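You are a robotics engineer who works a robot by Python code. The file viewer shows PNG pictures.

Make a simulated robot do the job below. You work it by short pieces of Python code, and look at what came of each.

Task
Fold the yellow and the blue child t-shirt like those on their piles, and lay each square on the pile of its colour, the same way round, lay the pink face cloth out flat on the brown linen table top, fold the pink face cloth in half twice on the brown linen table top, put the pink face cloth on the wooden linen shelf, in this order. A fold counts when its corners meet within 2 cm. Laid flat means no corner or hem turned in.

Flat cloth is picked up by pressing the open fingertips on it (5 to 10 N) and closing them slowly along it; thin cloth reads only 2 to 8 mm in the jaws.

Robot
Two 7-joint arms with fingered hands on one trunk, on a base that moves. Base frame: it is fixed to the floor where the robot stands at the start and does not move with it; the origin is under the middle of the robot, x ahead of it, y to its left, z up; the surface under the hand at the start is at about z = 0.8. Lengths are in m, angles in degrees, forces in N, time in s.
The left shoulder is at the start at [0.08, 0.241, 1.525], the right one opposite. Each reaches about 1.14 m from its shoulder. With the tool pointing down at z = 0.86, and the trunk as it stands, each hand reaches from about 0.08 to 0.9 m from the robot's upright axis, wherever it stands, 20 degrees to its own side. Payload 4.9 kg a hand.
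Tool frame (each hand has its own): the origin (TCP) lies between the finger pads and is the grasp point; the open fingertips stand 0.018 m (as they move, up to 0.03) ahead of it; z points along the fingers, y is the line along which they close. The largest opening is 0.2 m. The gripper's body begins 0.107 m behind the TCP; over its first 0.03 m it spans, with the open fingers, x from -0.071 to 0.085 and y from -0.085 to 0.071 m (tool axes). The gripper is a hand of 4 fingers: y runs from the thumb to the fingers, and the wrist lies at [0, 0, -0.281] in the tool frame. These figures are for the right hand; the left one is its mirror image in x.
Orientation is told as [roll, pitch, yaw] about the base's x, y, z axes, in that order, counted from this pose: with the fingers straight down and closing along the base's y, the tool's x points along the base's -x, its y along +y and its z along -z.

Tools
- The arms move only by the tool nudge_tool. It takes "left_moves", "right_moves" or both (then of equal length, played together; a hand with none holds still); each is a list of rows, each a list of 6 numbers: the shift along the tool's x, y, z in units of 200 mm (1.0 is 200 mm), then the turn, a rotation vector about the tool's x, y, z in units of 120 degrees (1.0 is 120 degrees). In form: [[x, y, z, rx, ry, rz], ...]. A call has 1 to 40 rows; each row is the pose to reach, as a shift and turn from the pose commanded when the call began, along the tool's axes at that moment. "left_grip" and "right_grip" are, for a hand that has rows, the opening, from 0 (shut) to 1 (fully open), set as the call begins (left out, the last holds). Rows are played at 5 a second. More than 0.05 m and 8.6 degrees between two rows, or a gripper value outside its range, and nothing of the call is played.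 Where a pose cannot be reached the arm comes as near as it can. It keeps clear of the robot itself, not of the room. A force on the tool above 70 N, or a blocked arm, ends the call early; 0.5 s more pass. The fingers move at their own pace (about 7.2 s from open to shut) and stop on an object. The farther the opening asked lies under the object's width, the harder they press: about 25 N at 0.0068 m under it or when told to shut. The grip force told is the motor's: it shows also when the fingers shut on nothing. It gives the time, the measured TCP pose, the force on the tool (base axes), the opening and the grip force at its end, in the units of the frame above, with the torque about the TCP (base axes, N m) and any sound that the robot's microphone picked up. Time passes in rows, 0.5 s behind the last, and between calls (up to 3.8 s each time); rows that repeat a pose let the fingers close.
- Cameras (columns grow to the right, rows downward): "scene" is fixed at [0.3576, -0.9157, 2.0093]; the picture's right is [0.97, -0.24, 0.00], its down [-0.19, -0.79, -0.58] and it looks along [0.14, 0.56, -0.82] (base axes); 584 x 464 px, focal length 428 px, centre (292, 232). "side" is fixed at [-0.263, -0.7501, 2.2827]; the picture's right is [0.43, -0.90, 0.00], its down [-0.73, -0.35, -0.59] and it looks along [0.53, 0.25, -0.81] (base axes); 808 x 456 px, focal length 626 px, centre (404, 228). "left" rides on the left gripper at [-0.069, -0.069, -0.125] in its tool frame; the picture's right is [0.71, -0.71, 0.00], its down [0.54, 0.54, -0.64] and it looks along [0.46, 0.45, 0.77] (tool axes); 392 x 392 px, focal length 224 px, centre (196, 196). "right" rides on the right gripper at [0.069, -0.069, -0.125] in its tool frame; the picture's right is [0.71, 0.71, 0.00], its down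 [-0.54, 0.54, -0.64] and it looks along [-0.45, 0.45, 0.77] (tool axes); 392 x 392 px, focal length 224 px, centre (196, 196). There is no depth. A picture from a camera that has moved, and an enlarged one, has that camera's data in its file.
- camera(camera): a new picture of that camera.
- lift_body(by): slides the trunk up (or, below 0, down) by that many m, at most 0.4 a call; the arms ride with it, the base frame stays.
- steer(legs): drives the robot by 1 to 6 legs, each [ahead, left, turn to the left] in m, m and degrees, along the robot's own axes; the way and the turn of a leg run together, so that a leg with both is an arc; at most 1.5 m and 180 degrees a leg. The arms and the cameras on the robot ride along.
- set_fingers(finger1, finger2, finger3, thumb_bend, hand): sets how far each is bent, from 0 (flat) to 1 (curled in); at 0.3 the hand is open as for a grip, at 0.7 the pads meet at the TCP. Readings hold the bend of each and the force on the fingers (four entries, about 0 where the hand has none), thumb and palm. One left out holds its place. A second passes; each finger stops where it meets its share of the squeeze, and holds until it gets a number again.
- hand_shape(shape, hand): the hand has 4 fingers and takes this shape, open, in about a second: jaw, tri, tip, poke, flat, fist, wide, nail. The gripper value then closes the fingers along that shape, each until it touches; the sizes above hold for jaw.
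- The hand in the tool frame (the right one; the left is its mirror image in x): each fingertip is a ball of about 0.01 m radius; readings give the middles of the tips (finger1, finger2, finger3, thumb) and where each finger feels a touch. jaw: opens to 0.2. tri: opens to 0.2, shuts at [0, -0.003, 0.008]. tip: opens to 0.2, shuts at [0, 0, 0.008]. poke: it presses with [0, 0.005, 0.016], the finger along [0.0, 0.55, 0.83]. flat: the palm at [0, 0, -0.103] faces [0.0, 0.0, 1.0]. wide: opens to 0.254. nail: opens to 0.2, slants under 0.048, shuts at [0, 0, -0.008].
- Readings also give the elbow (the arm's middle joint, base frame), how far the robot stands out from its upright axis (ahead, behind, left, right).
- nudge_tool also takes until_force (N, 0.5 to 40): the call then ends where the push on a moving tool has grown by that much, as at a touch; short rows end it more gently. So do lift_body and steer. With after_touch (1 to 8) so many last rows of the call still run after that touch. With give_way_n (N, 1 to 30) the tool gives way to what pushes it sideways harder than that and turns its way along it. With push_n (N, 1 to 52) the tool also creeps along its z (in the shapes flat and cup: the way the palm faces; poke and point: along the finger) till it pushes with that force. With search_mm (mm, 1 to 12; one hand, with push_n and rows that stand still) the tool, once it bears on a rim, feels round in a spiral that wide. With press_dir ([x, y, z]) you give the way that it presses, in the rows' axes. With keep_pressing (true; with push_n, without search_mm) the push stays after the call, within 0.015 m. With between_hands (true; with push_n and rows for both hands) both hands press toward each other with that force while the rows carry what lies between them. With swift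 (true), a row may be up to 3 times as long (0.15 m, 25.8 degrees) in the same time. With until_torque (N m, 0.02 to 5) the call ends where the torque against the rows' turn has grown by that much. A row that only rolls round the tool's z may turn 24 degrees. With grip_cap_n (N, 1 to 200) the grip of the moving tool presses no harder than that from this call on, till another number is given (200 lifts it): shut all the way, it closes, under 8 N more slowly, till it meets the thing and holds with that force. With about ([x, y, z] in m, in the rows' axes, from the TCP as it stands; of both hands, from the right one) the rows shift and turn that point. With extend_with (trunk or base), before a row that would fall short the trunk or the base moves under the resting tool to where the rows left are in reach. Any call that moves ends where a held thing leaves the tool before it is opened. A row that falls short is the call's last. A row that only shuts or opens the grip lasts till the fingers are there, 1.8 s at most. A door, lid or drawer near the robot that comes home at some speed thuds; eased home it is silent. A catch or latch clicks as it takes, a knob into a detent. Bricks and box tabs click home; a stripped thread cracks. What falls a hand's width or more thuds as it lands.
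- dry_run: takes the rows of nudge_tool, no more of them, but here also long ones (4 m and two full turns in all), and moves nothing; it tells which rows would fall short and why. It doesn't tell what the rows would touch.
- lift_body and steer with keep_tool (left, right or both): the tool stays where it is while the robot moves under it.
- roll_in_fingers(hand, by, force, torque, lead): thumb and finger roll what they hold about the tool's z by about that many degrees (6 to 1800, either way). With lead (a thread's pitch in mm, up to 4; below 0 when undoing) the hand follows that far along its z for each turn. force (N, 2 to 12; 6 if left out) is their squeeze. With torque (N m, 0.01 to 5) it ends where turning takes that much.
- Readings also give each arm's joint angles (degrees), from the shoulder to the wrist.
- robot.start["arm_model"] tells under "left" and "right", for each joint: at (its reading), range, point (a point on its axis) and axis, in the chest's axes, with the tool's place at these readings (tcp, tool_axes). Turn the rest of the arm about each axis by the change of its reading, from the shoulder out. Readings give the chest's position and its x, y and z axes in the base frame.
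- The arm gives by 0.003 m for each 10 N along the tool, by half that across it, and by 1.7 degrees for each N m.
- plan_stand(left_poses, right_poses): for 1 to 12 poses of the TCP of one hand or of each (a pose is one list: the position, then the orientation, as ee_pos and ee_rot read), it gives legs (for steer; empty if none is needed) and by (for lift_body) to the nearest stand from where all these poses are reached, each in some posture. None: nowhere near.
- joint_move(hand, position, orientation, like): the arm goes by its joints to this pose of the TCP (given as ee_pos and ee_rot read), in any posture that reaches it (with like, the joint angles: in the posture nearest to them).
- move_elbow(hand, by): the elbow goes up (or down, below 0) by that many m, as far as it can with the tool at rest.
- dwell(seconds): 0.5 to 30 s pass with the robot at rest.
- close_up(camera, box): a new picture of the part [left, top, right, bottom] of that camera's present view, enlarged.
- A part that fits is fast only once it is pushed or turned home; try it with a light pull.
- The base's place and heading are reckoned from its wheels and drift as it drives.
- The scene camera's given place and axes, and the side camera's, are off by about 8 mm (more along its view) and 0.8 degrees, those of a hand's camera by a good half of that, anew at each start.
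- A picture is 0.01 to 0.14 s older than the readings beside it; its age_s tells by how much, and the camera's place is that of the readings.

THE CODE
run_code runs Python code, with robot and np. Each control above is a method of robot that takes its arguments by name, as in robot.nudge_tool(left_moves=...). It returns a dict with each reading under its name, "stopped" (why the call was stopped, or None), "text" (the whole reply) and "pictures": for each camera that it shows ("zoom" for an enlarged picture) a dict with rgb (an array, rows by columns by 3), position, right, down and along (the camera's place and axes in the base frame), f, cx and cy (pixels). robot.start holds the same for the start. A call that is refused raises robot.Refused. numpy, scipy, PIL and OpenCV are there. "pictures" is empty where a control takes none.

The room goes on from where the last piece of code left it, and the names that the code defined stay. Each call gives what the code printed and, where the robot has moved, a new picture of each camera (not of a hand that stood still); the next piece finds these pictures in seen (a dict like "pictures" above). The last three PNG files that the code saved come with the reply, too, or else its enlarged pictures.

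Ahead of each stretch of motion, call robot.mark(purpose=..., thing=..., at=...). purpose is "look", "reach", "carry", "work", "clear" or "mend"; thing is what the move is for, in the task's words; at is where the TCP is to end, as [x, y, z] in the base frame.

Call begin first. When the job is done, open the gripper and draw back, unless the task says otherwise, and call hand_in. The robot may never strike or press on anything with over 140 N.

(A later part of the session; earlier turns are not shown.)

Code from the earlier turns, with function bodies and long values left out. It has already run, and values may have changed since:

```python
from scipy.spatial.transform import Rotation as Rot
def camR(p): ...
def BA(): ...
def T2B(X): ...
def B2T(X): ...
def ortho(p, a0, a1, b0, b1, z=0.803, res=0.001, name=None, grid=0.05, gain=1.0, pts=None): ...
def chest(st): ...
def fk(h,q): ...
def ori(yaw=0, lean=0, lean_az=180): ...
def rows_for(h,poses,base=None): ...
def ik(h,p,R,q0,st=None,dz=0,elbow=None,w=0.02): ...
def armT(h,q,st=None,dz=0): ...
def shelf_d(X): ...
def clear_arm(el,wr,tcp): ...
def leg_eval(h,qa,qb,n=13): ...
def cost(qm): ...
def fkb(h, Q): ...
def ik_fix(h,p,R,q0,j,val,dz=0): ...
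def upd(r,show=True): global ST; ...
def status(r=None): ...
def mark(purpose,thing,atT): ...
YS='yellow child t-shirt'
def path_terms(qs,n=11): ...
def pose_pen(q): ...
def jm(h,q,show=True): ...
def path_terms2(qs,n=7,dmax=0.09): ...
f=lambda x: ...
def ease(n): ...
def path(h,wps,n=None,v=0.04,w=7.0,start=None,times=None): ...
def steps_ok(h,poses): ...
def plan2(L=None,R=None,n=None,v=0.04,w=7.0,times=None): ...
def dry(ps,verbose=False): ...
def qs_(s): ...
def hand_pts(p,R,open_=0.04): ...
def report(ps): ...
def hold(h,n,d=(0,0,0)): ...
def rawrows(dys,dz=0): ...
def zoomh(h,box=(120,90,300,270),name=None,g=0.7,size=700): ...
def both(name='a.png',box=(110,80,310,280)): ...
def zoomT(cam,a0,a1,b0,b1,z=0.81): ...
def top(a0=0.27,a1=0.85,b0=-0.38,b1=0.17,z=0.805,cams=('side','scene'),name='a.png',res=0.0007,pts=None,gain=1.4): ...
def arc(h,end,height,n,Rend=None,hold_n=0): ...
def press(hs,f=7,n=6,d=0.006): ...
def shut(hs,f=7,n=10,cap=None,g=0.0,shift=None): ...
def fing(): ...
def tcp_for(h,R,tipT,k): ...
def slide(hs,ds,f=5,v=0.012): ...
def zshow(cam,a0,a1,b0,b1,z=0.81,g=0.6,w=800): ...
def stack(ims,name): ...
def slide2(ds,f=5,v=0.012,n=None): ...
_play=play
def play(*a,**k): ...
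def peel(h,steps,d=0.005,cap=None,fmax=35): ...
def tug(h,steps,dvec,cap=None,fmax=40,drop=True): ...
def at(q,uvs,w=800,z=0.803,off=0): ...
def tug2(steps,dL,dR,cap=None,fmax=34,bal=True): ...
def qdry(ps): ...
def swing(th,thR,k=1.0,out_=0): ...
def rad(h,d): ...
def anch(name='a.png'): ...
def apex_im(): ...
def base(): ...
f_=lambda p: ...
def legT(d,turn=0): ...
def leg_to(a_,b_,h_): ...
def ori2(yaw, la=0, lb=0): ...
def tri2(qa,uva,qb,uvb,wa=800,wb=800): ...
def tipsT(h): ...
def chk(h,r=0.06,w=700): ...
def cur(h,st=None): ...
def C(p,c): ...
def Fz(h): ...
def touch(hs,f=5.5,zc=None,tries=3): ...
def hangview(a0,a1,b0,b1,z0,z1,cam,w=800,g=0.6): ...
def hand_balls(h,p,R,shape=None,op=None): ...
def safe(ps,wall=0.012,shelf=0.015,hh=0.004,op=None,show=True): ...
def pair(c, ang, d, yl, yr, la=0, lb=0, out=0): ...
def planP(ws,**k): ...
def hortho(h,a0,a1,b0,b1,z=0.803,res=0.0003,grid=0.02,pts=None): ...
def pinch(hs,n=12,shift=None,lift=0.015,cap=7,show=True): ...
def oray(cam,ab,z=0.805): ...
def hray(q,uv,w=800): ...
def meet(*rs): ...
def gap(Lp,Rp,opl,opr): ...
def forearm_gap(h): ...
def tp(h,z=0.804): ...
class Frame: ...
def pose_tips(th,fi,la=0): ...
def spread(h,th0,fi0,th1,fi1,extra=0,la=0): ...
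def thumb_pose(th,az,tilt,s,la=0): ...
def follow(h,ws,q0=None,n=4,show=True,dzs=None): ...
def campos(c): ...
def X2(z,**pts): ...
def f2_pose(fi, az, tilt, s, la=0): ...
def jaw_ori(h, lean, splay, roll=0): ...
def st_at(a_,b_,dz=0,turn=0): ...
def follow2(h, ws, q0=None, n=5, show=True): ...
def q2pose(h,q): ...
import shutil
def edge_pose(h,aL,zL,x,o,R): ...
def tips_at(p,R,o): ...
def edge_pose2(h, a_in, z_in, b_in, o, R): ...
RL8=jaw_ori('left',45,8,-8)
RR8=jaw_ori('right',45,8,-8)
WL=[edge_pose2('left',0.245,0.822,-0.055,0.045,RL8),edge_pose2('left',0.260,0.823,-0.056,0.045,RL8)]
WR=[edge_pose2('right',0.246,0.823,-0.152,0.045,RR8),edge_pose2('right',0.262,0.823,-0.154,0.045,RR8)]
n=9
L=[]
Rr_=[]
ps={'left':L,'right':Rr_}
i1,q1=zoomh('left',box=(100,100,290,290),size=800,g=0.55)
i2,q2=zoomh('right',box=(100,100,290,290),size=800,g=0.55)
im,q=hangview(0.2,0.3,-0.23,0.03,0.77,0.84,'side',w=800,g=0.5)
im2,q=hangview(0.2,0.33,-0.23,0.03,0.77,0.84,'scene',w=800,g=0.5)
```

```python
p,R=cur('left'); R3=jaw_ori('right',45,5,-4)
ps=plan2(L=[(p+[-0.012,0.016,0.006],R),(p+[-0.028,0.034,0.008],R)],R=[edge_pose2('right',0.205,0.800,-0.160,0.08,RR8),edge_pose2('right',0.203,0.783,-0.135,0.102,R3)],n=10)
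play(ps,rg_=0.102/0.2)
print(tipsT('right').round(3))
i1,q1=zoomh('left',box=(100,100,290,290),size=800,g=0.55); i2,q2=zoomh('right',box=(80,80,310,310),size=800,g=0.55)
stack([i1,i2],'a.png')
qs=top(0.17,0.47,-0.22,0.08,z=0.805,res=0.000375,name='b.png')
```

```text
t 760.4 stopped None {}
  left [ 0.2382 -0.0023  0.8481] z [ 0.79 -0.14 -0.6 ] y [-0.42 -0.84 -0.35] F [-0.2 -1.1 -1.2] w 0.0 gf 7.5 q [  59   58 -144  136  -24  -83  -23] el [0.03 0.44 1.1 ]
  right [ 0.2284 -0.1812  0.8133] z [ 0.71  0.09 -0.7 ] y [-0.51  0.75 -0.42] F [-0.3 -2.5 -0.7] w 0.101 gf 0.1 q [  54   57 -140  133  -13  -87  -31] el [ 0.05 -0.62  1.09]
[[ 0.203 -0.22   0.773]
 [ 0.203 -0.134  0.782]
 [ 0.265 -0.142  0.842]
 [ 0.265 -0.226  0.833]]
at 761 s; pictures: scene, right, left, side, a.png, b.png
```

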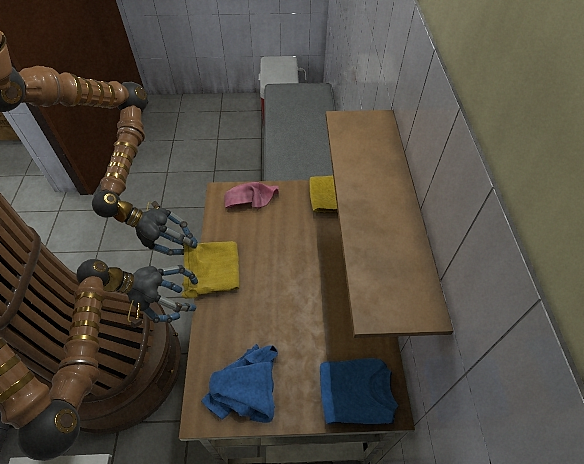

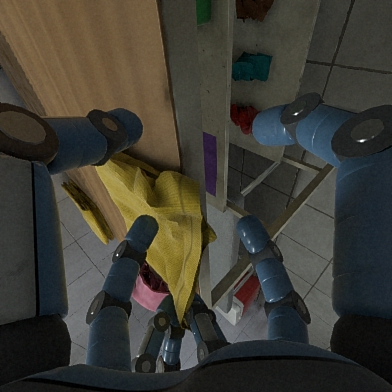

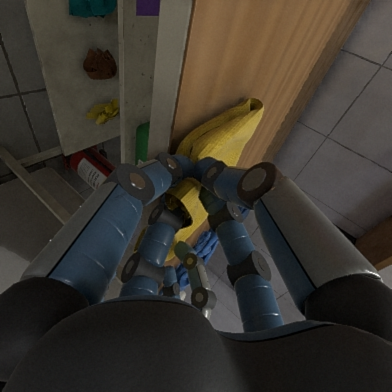

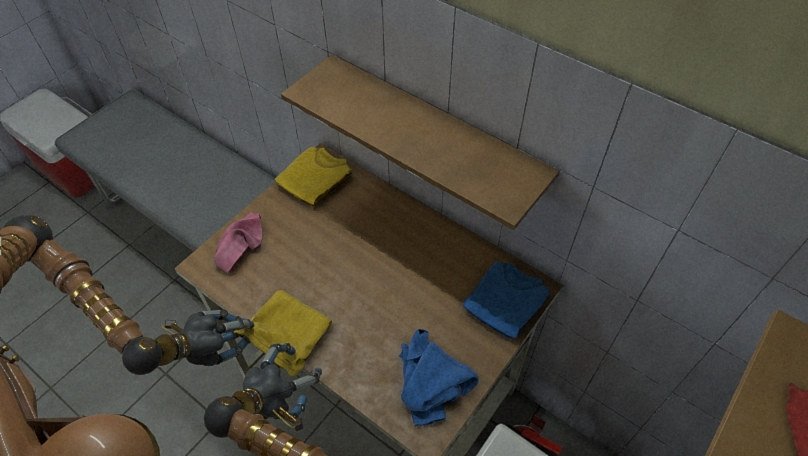

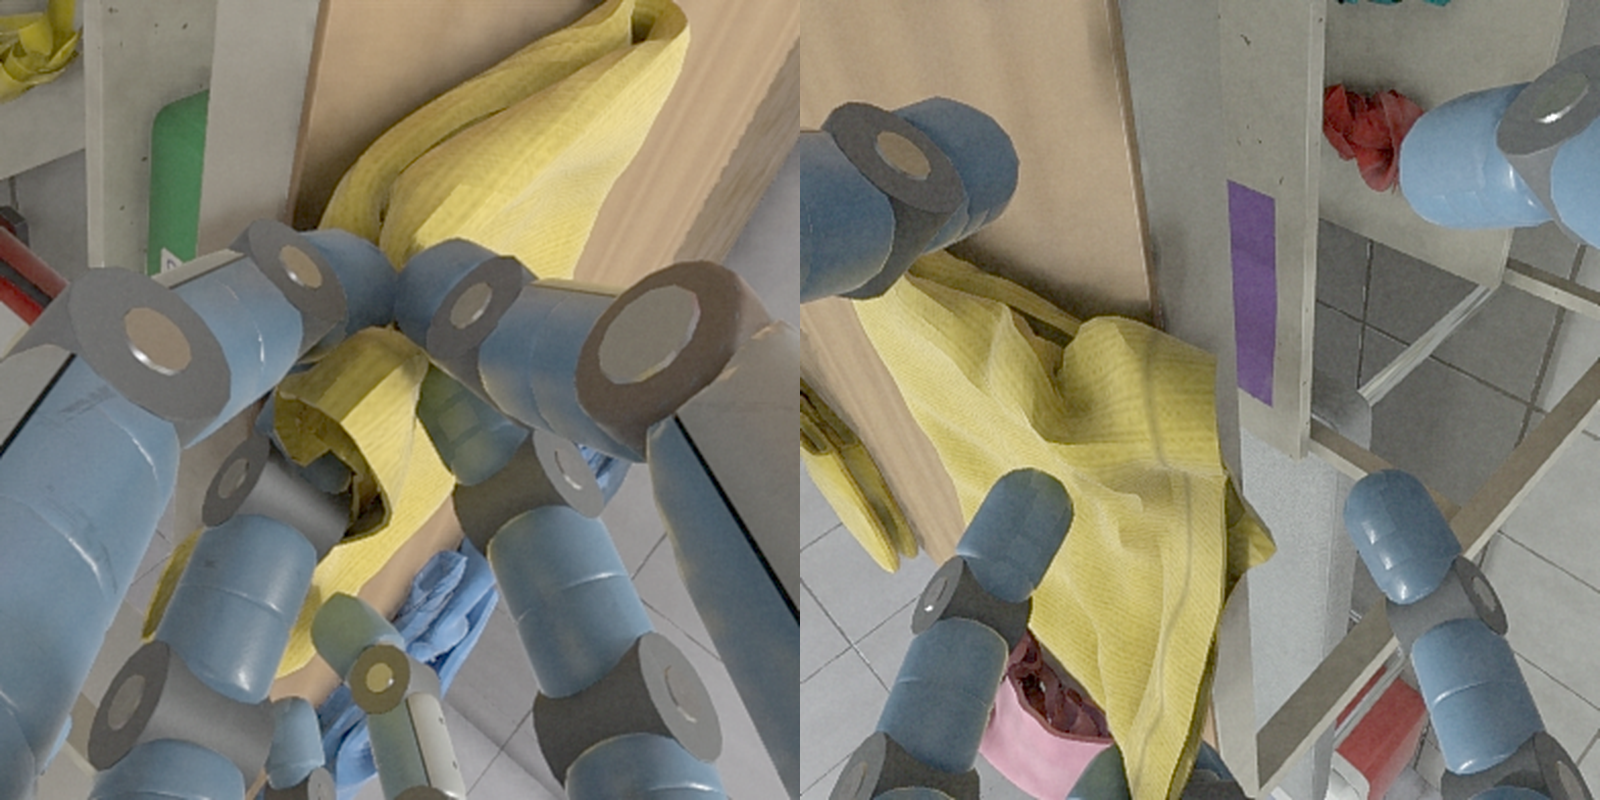

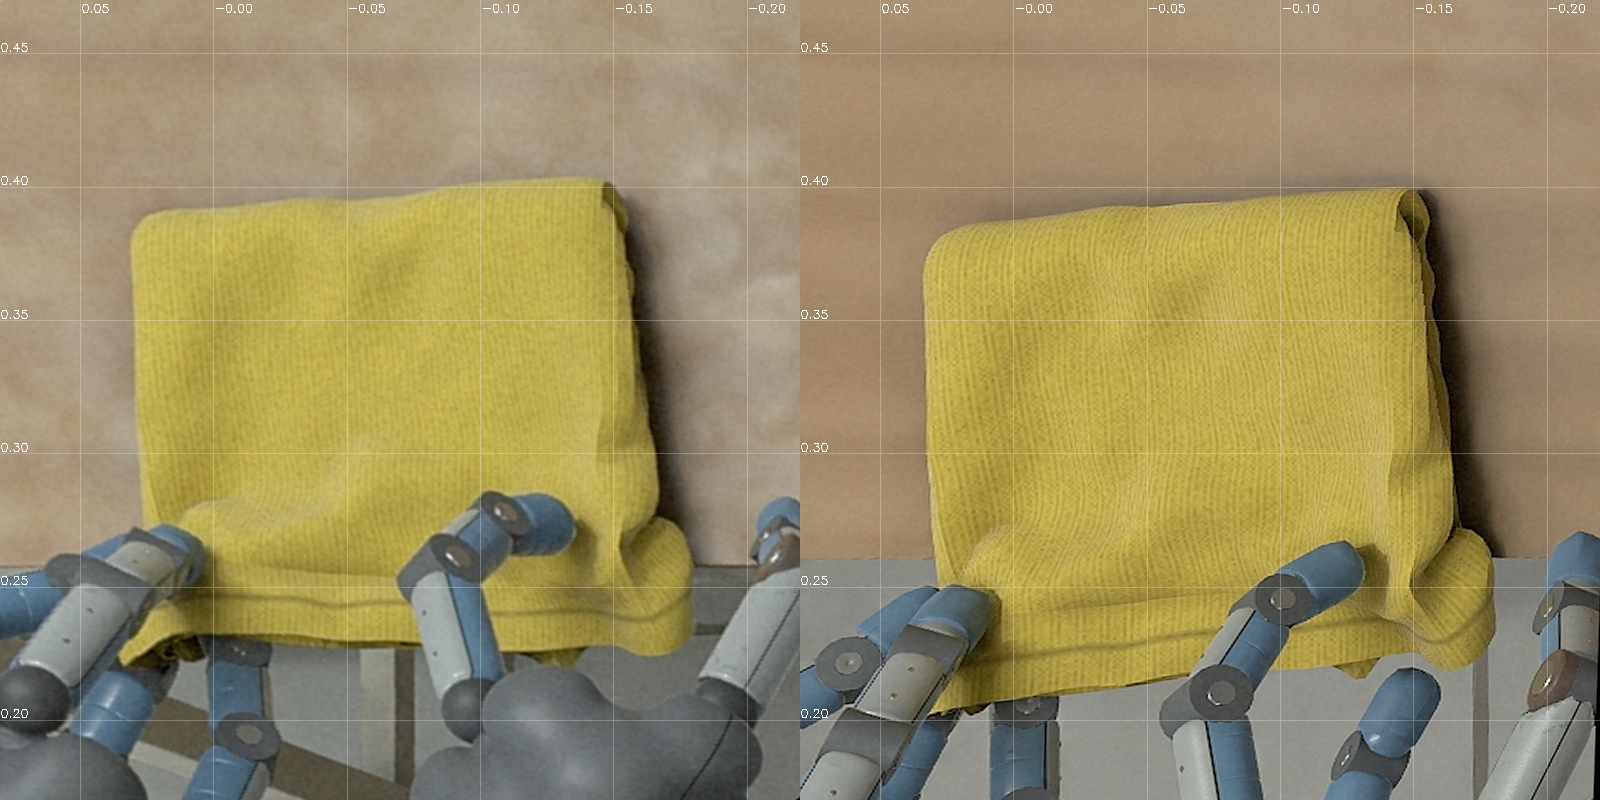

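```python
qb=C(q2,'right')
print('R collar',meet(hray(qb,(475,548)),oray('scene',(0.216,-0.131)),oray('side',(0.221,-0.134))))
print('R hem',meet(hray(qb,(416,355)),oray('scene',(0.232,-0.180)),oray('side',(0.232,-0.179))))
W=[edge_pose2('right',0.215,0.775,-0.126,0.102,R3),edge_pose2('right',0.244,0.775,-0.122,0.102,R3),edge_pose2('right',0.244,0.797,-0.122,0.102,R3)]
print(gap(cur('left'),W[-1],0.0,0.102))
ps=plan2(R=W,v=0.013); play(ps)
print(tipsT('right').round(3))
i2,q2=zoomh('right',box=(80,80,310,310),size=800,g=0.55)
im,q=hangview(0.2,0.3,-0.2,0.03,0.77,0.84,'side',w=800,g=0.5)
stack([i2,im],'a.png')
```

```text
R collar (array([ 0.218 , -0.1346,  0.809 ]), [0.0016, 0.0013, 0.0024])
R hem (array([ 0.2328, -0.1812,  0.8064]), [0.0025, 0.0006, 0.002])
0.03597597246522109
t 762.4 stopped None {}
  left [ 0.2384 -0.0022  0.8478] z [ 0.79 -0.14 -0.6 ] y [-0.42 -0.84 -0.35] F [-0.2 -1.  -0.8] w 0.0 gf 7.0 q [  59   58 -144  136  -24  -83  -23] el [0.03 0.44 1.1 ]
  right [ 0.2704 -0.1685  0.8289] z [ 0.71  0.09 -0.7 ] y [-0.51  0.75 -0.42] F [-3.5 -1.5 -2.4] w 0.101 gf 0.1 q [  52   58 -133  131   -8  -85  -34] el [ 0.07 -0.61  1.09]
[[ 0.245 -0.208  0.789]
 [ 0.245 -0.122  0.797]
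 [ 0.307 -0.129  0.857]
 [ 0.307 -0.214  0.849]]
at 762 s; pictures: scene, right, side, a.png
```

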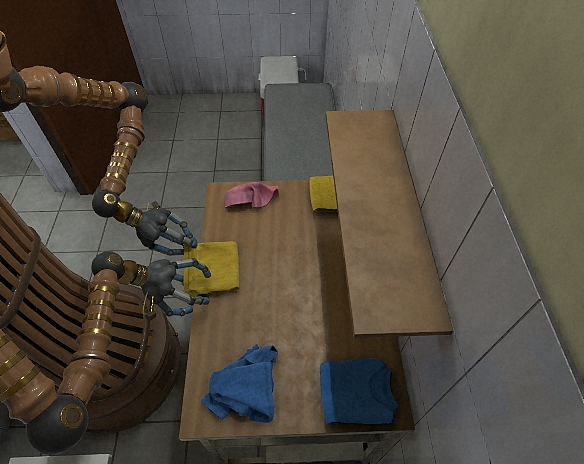

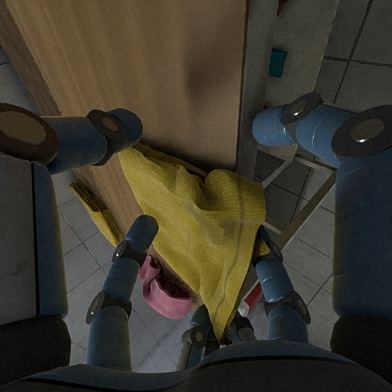

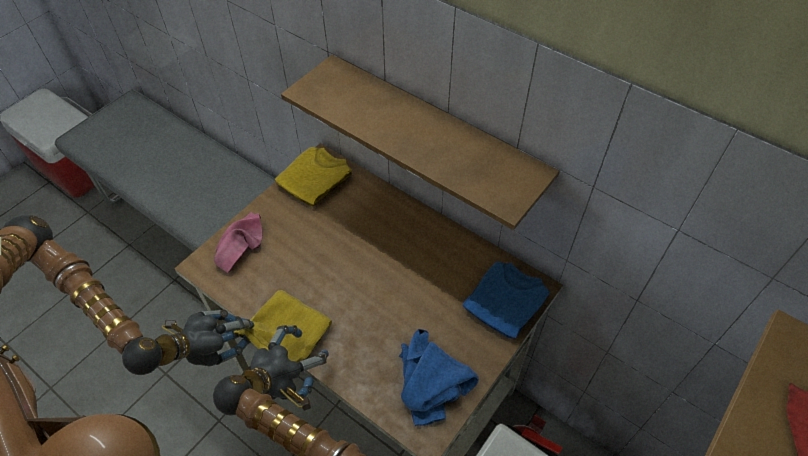

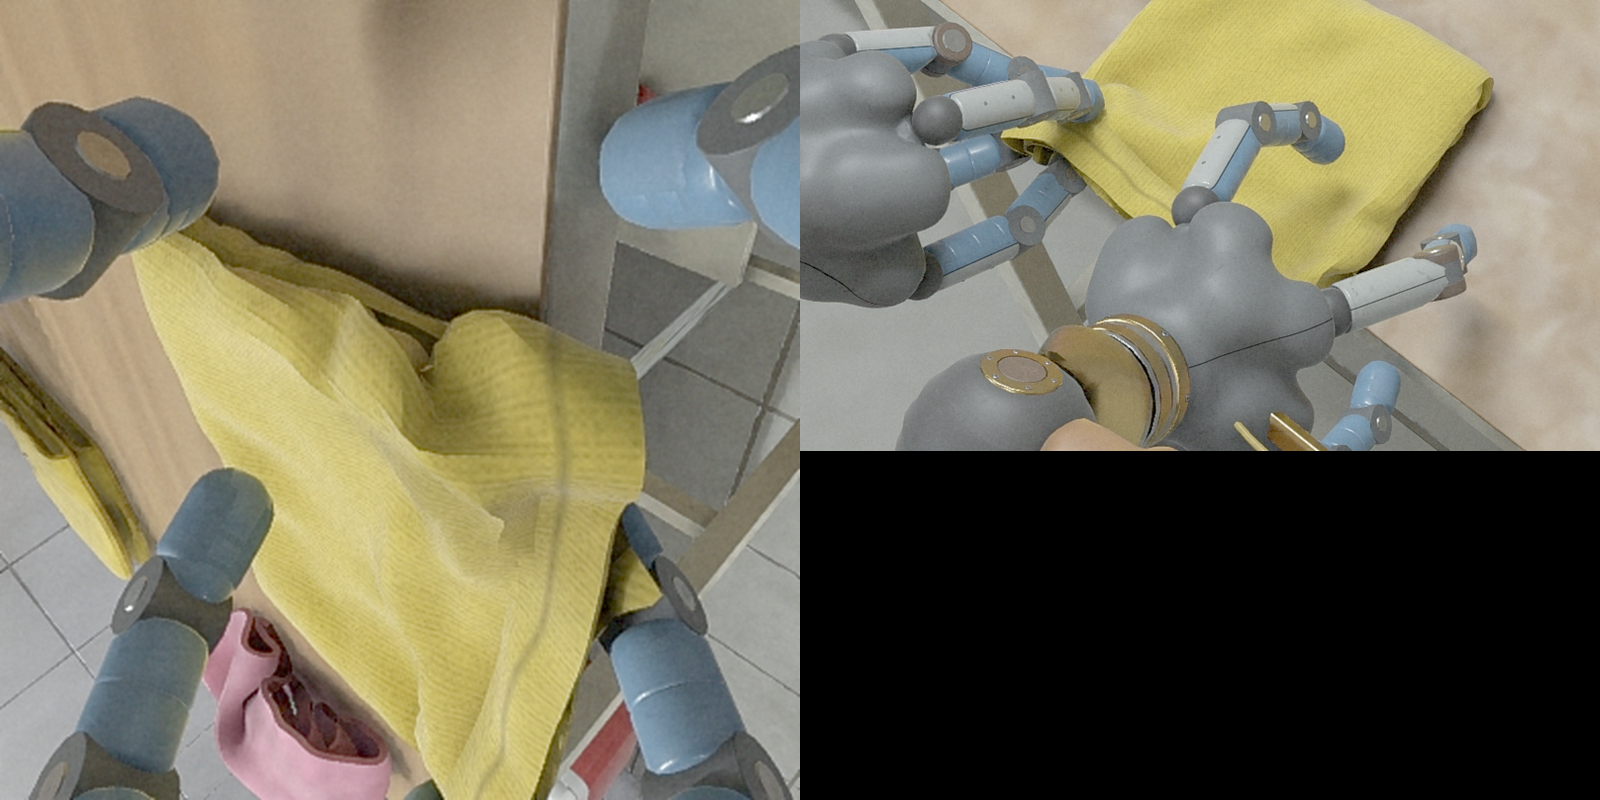

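```python
n=19; Rr_=[]
for i in range(n):
    u=min(1,(i+1)/16); o=0.101+(0.012-0.101)*u; k=max(0,(u-0.55)/0.45)
    Rr_.append(edge_pose2('right',0.2445+0.004*k**2,0.799+0.004*u+0.018*k,-0.122-0.009*u,o,jaw_ori('right',45+8*u,5+3*u,-4-6*min(1,2*u))))
print(min(gap(cur('left'),Rr_[i],0,max(0.012,0.101-0.089*i/16)) for i in range(n)))
r=_play({'right':Rr_},rg_=0.0,grip_cap_n=8)
print(tipsT('right').round(3)); fing()
i2,q2=zoomh('right',box=(100,100,290,290),size=800,g=0.55)
im2,q=hangview(0.2,0.33,-0.2,0.05,0.77,0.84,'scene',w=800,g=0.5)
stack([i2,im2],'a.png')
```

```text
0.020523178605119513
t 766.3 stopped None {}
  left [ 0.2381 -0.002   0.8476] z [ 0.79 -0.14 -0.6 ] y [-0.42 -0.84 -0.35] F [-0.3 -0.8 -0.8] w 0.0 gf 6.7 q [  59   58 -144  136  -24  -83  -23] el [0.03 0.44 1.1 ]
  right [ 0.2485 -0.1452  0.8312] z [ 0.79  0.14 -0.6 ] y [-0.44  0.81 -0.39] F [-1.5 -1.4 -3.1] w 0.002 gf 8.1 q [  52   54 -140  131  -22  -86  -27] el [ 0.05 -0.6   1.07]
[[ 0.25  -0.152  0.814]
 [ 0.25  -0.131  0.817]
 [ 0.262 -0.137  0.833]
 [ 0.263 -0.156  0.832]]
  left ff [0.0, 0.0, 0.0, 0.0, 0.0, 0.0] tips [[-14, 2, 11], [-1, 15, 11], [13, -1, 10], [0, -11, 10]]
  right ff [0.0, 0.1, 0.0, 0.1, 0.1, 0.0] tips [[15, 1, 10], [1, 16, 11], [-12, 0, 11], [0, -16, 10]]
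at 766 s; pictures: scene, right, side, a.png
```

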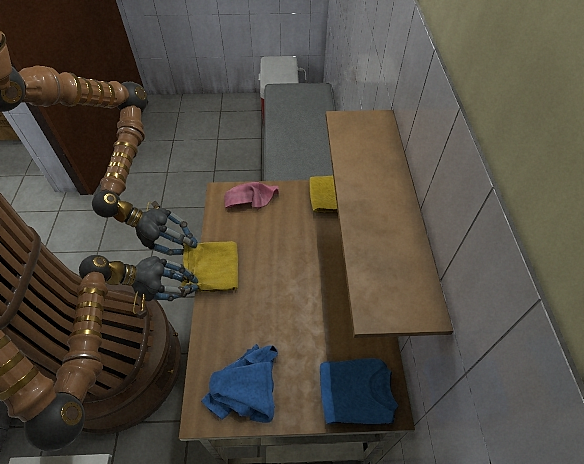

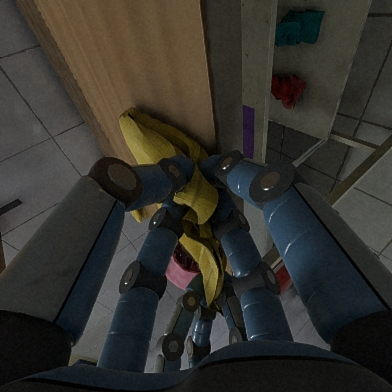

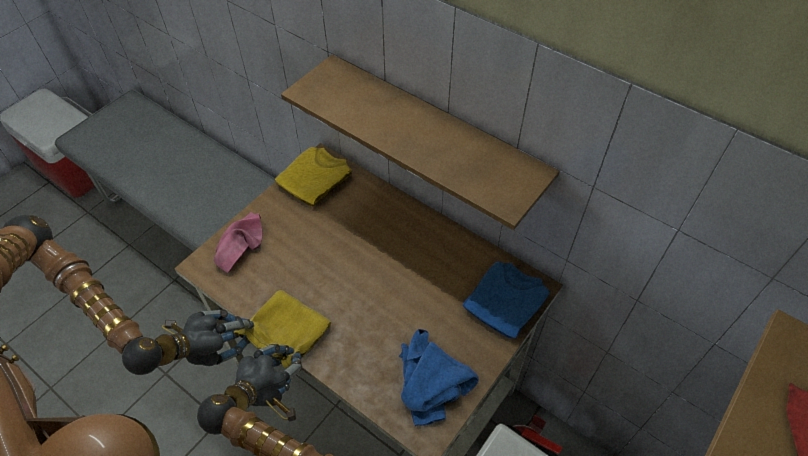

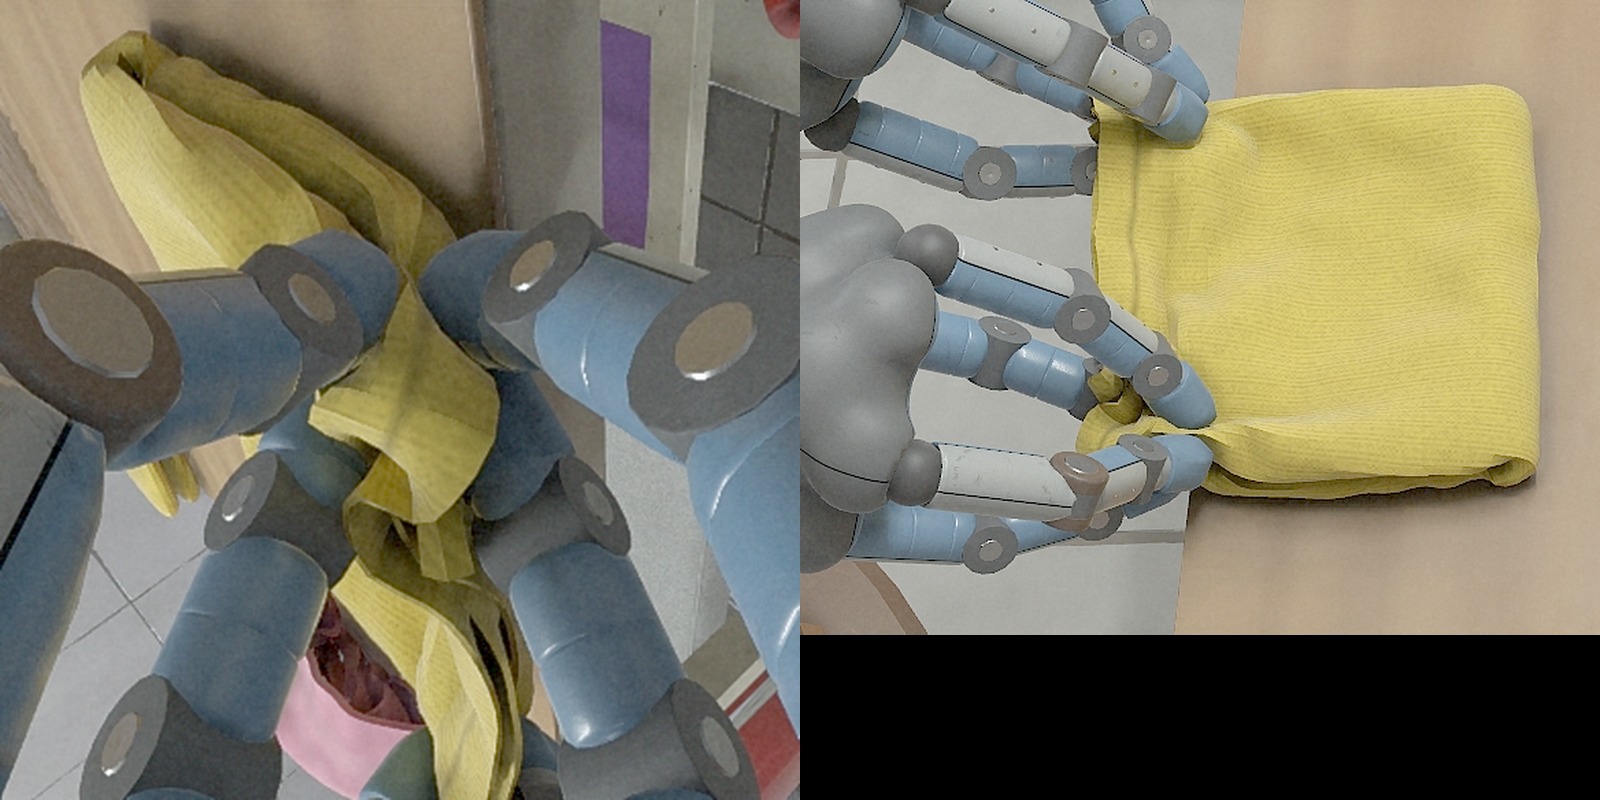

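```python
pl,RL_=cur('left'); pr,RR_=cur('right'); dsp=np.linalg.norm((pl-pr)[:2]); print(dsp)
def two(a_,b_,z_,lean,d=None,az=0,splay=8):
    d=d or dsp; u=np.array([-np.sin(np.radians(az)),np.cos(np.radians(az)),0]); c=np.array([a_,b_,z_]); Rz=Rot.from_euler('z',az,degrees=True).as_matrix()
    return (c+u*d/2,Rz@jaw_ori('left',lean,splay,-11)),(c-u*d/2,Rz@jaw_ori('right',lean,splay,-9))
mark('carry',YS,np.array([0.80,0.222,0.87]))
ws=[two(0.262,-0.074,0.895,52,az=3),two(0.315,-0.074,0.96,48,az=2),two(0.385,-0.074,1.045,45,d=dsp+0.002)]
ps=planP(ws,v=0.025); play(ps)
im,q=hangview(0.33,0.47,-0.2,0.05,0.85,1.07,'side',w=800); im2,q=hangview(0.33,0.47,-0.2,0.05,0.85,1.07,'scene',w=700)
stack([im,im2],'a.png')
i1,q1=zoomh('left',box=(20,20,372,372),size=800,g=0.6); i2,q2=zoomh('right',box=(20,20,372,372),size=800,g=0.6)
stack([i1,i2],'b.png')
```

```text
0.1435037630168631
t 769.4 stopped None {}
  left [ 0.3848 -0.0018  1.0457] z [ 0.71 -0.14 -0.7 ] y [-0.47 -0.82 -0.32] F [-1.5 -0.7 -1.9] w 0.0 gf 6.7 q [  52   69 -100  138   24  -86  -43] el [0.11 0.44 1.19]
  right [ 0.3856 -0.1461  1.0454] z [ 0.7   0.14 -0.7 ] y [-0.5   0.8  -0.34] F [-1.8 -1.4 -3.2] w 0.0022 gf 7.7 q [ 44  66 -97 136  23 -91 -44] el [ 0.14 -0.6   1.17]
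at 770 s; pictures: scene, right, left, side, a.png, b.png
```

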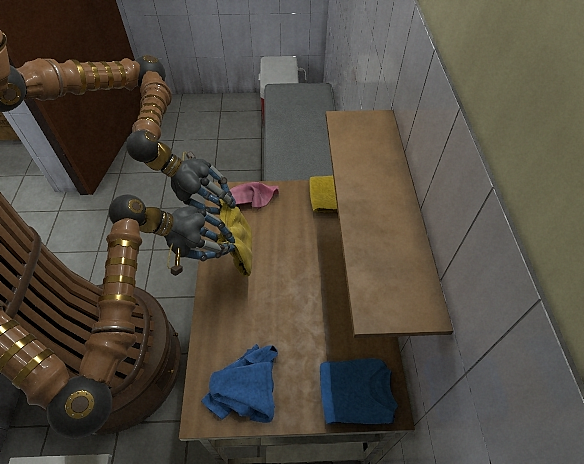

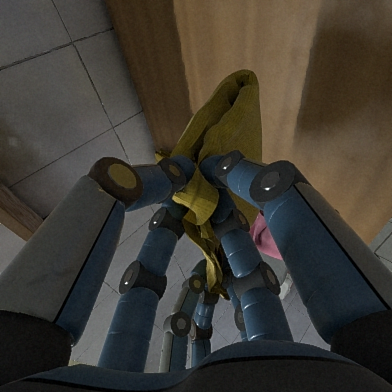

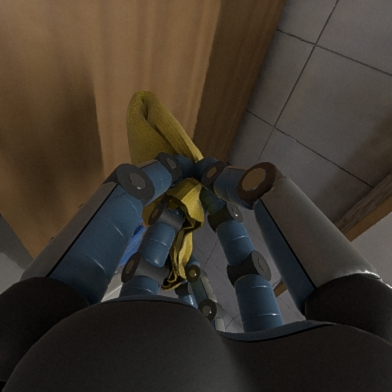

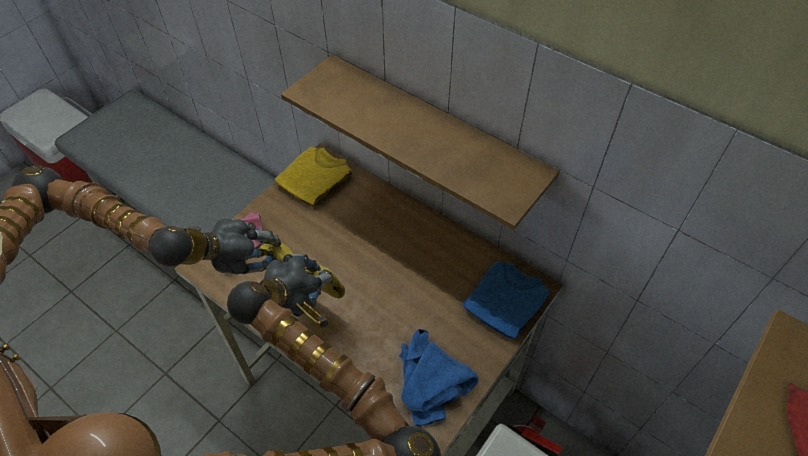

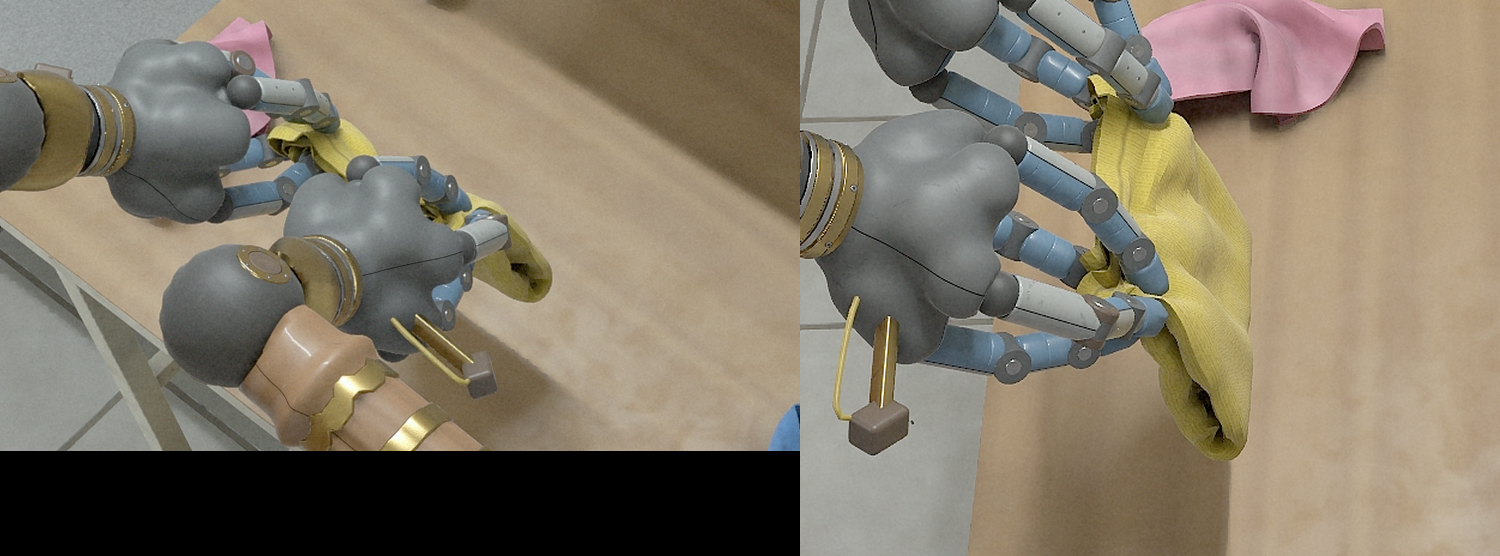

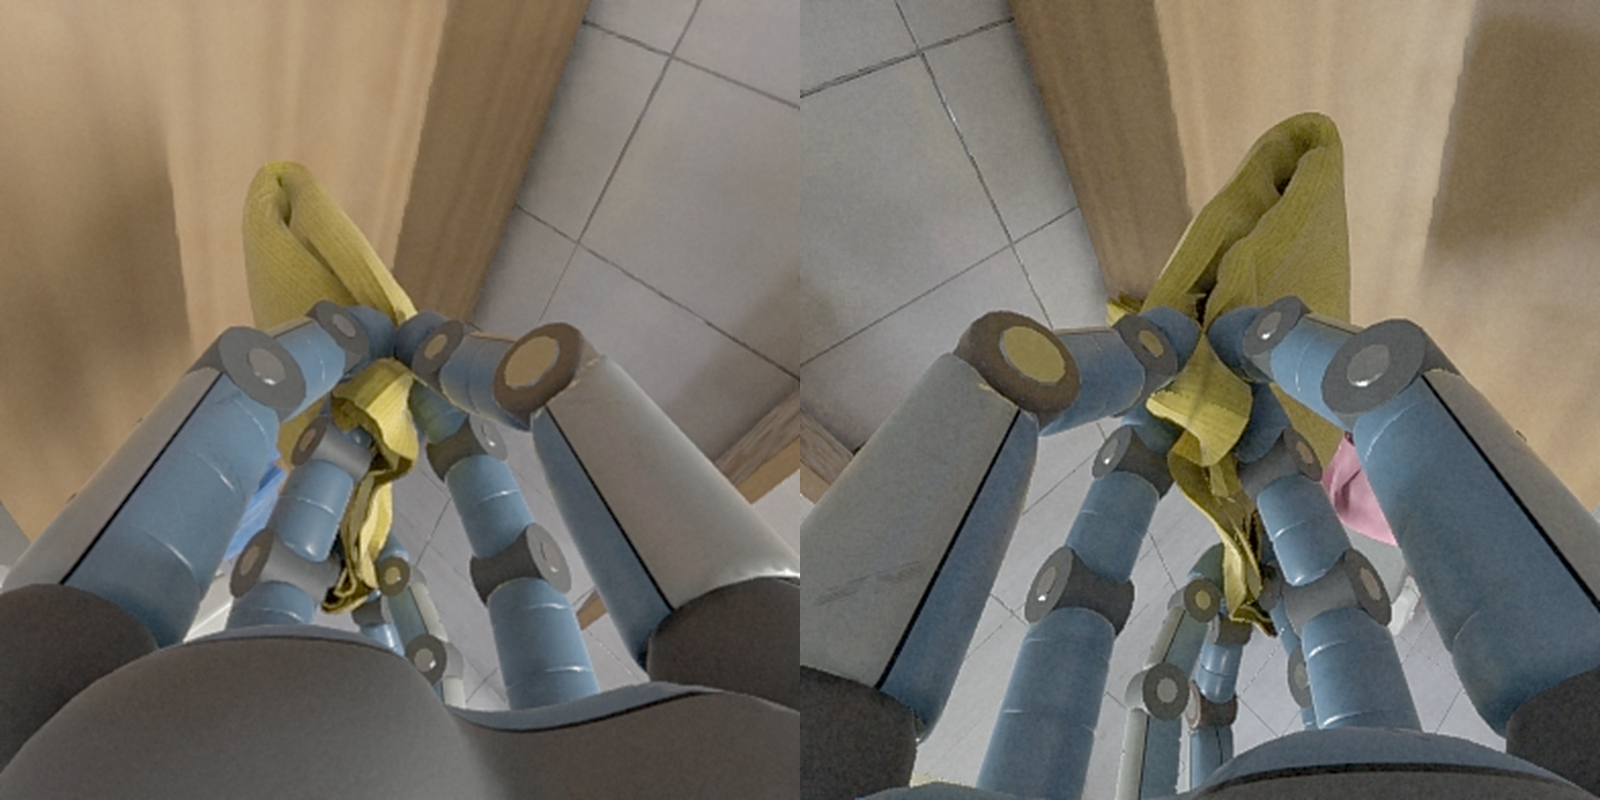

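```python
r=upd(robot.steer(legs=[leg_to(-0.085,0.195,0)])); print(base())
qs=chk('right',r=0.07,w=700); shutil.copy('a.png','c.png')
i1,q1=zoomh('left',box=(20,0,372,352),size=800,g=0.6); i2,q2=zoomh('right',box=(20,0,372,352),size=800,g=0.6)
stack([i1,i2],'b.png')
```

```text
t 772.8 stopped None {}
  left [0.5634 0.2882 1.0455] z [ 0.7  -0.14 -0.7 ] y [-0.48 -0.82 -0.32] F [-1.3 -1.1 -0.7] w 0.0 gf 6.5 q [  52   69 -100  138   24  -86  -43] el [0.29 0.73 1.19]
  right [0.5631 0.1435 1.0451] z [ 0.7   0.13 -0.7 ] y [-0.49  0.8  -0.34] F [-1.6 -1.8 -1.9] w 0.0022 gf 7.8 q [ 44  66 -98 136  23 -91 -44] el [ 0.32 -0.31  1.17]
(np.float64(-0.08), np.float64(0.192), -0.3)
at 773 s; pictures: scene, right, left, side, a.png, c.png, b.png
```

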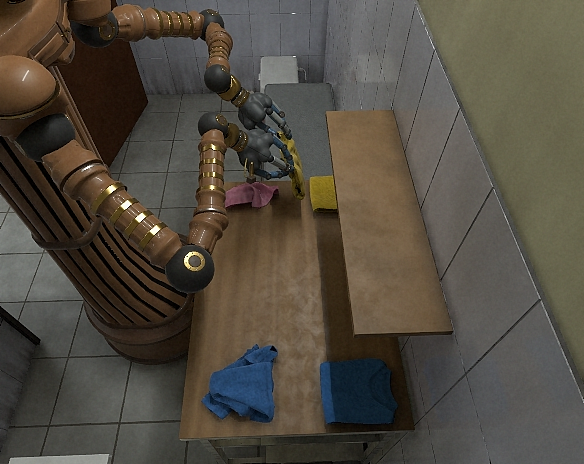

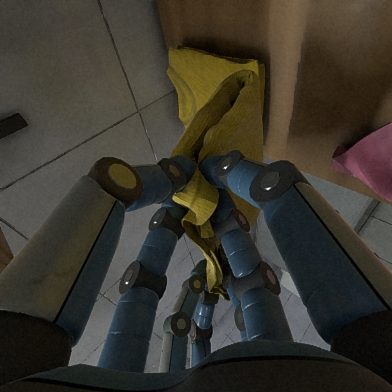

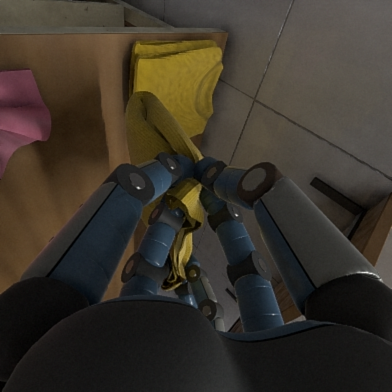

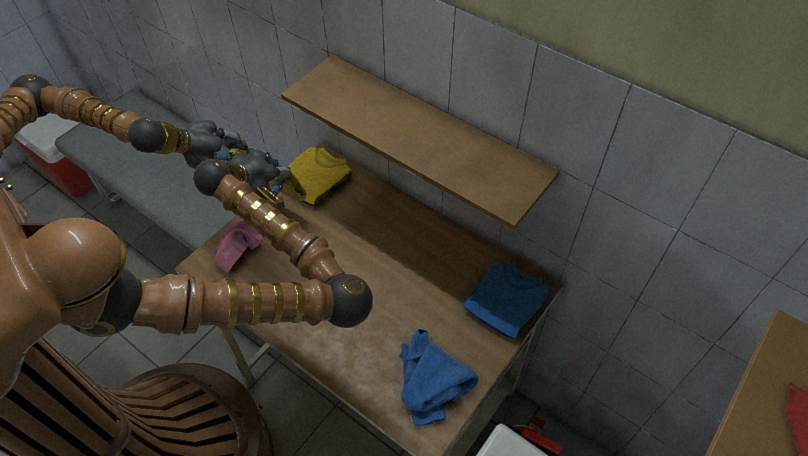

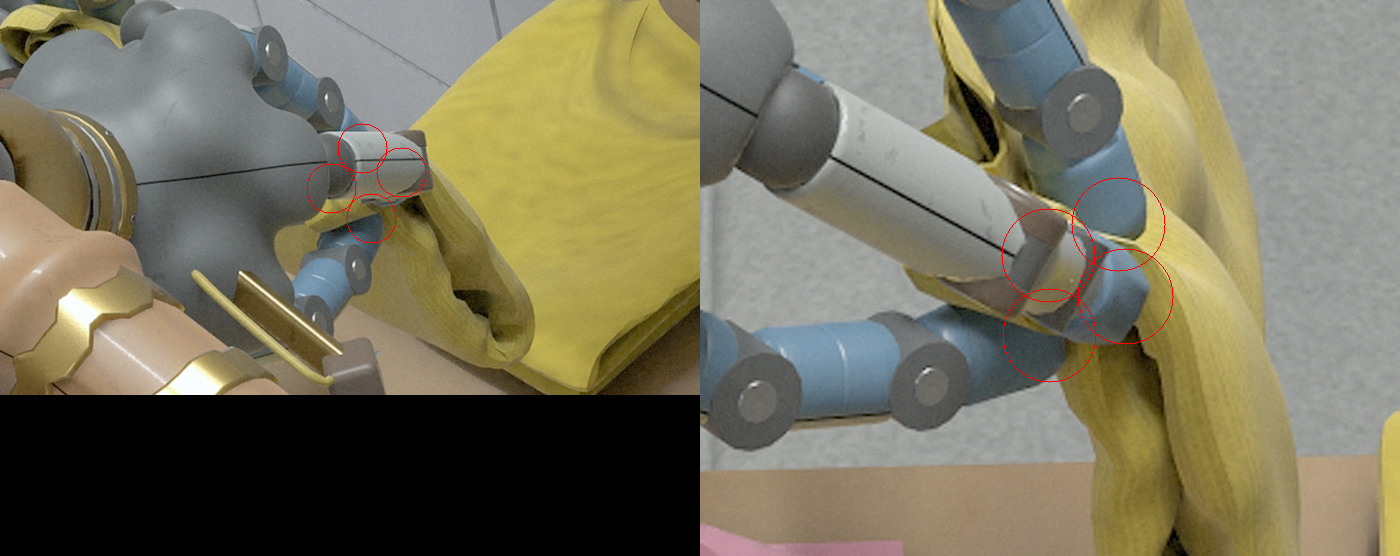

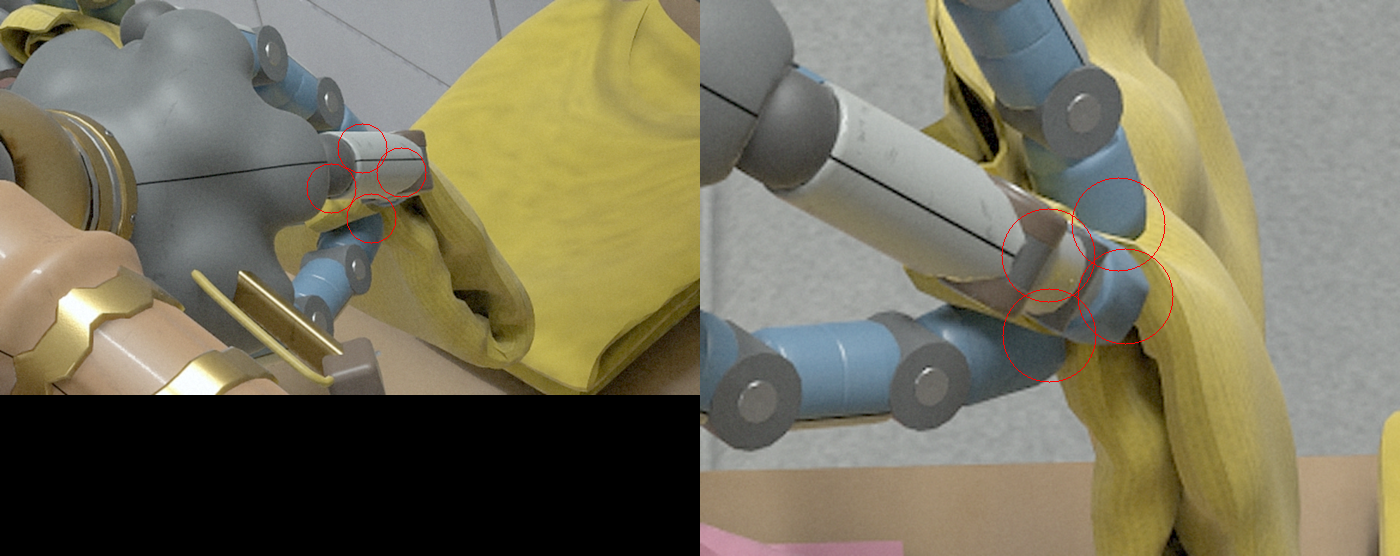

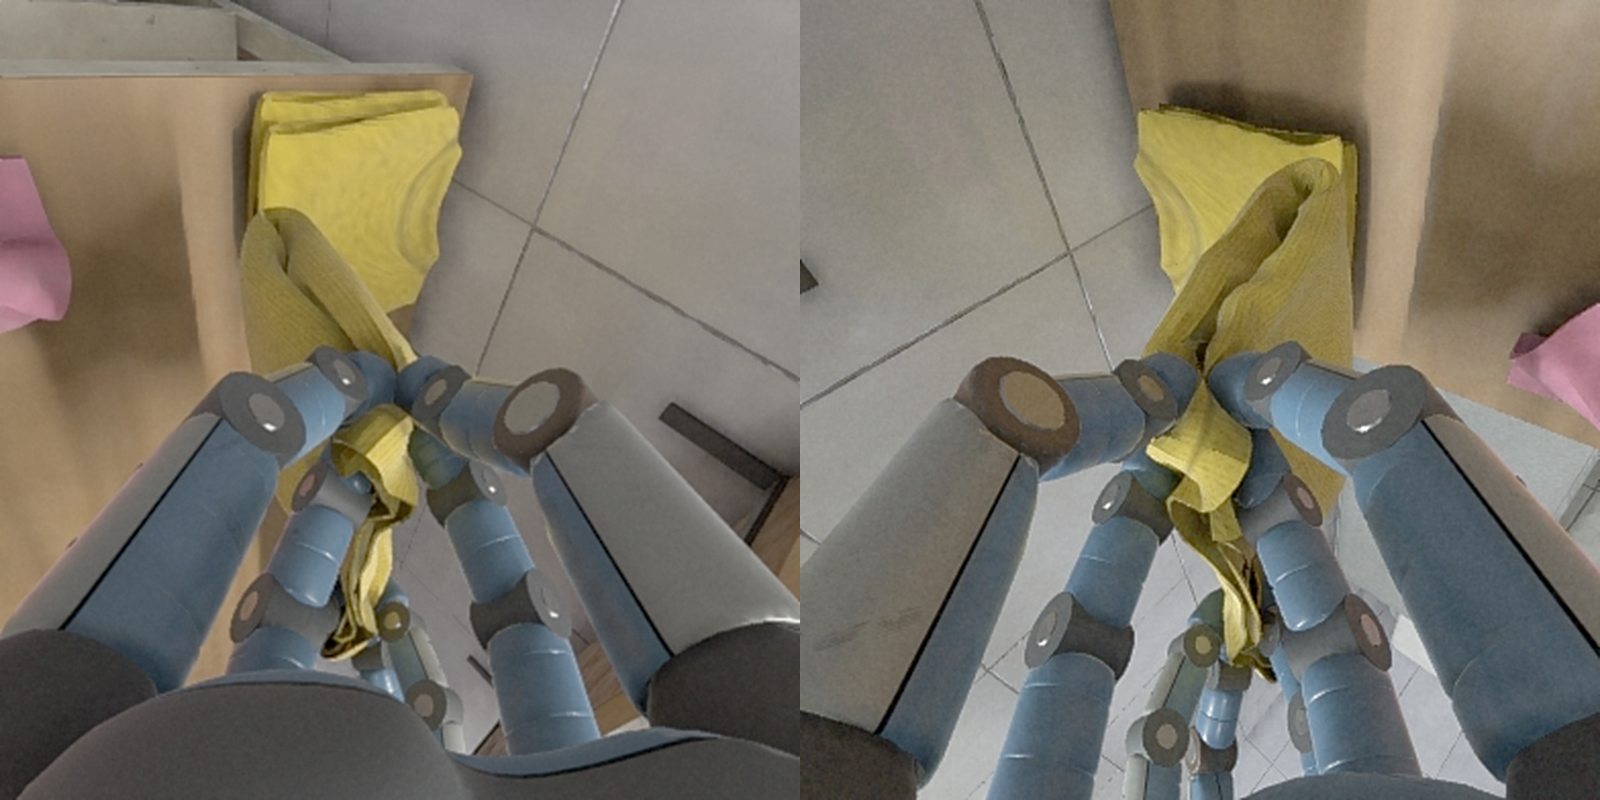

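```python
qa=C(q1,'left'); qb=C(q2,'right')
print('table corner/left edge',at(qa,[(473,74),(100,76)],z=0.8))
print('wall line (right cam)',at(qb,[(310,0),(333,90)],z=0.8))
print('pile tips L cam',at(qa,[(462,155),(438,255)],z=0.835),' R cam',at(qb,[(334,160),(362,270)],z=0.835))
print('R tip',meet(hray(qa,(438,255)),hray(qb,(334,160))),'L tip',meet(hray(qa,(462,155)),hray(qb,(362,270))))
print('side rays: R tip',meet(hray(qb,(334,160)),hray(qa,(438,255)),oray('side',(0.842,0.178),0.835)))
print('fold corners', at(qa,[(268,130)],z=0.83), at(qb,[(540,138)],z=0.83))
im,q=hangview(0.53,0.63,0.1,0.33,0.86,1.07,'side',w=800); im2,qq=hangview(0.53,0.63,0.1,0.33,0.86,1.07,'scene',w=500)
stack([im,im2],'a.png')
```

```text
table corner/left edge [[0.8752 0.3116 0.8   ]
 [0.5815 0.3151 0.8   ]]
wall line (right cam) [[0.8797 0.075  0.8   ]
 [0.8758 0.1321 0.8   ]]
pile tips L cam [[0.8407 0.2661 0.835 ]
 [0.8427 0.1773 0.835 ]]  R cam [[0.8496 0.1705 0.835 ]
 [0.8467 0.2684 0.835 ]]
R tip (array([0.8526, 0.172 , 0.8302]), [0.0021, 0.0021]) L tip (array([0.842 , 0.2661, 0.8363]), [0.0018, 0.0018])
side rays: R tip (array([0.8444, 0.1745, 0.8354]), [0.0058, 0.0024, 0.0042])
fold corners [[0.6579 0.296  0.83  ]] [[0.6581 0.1389 0.83  ]]
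at 773 s; pictures: a.png
```

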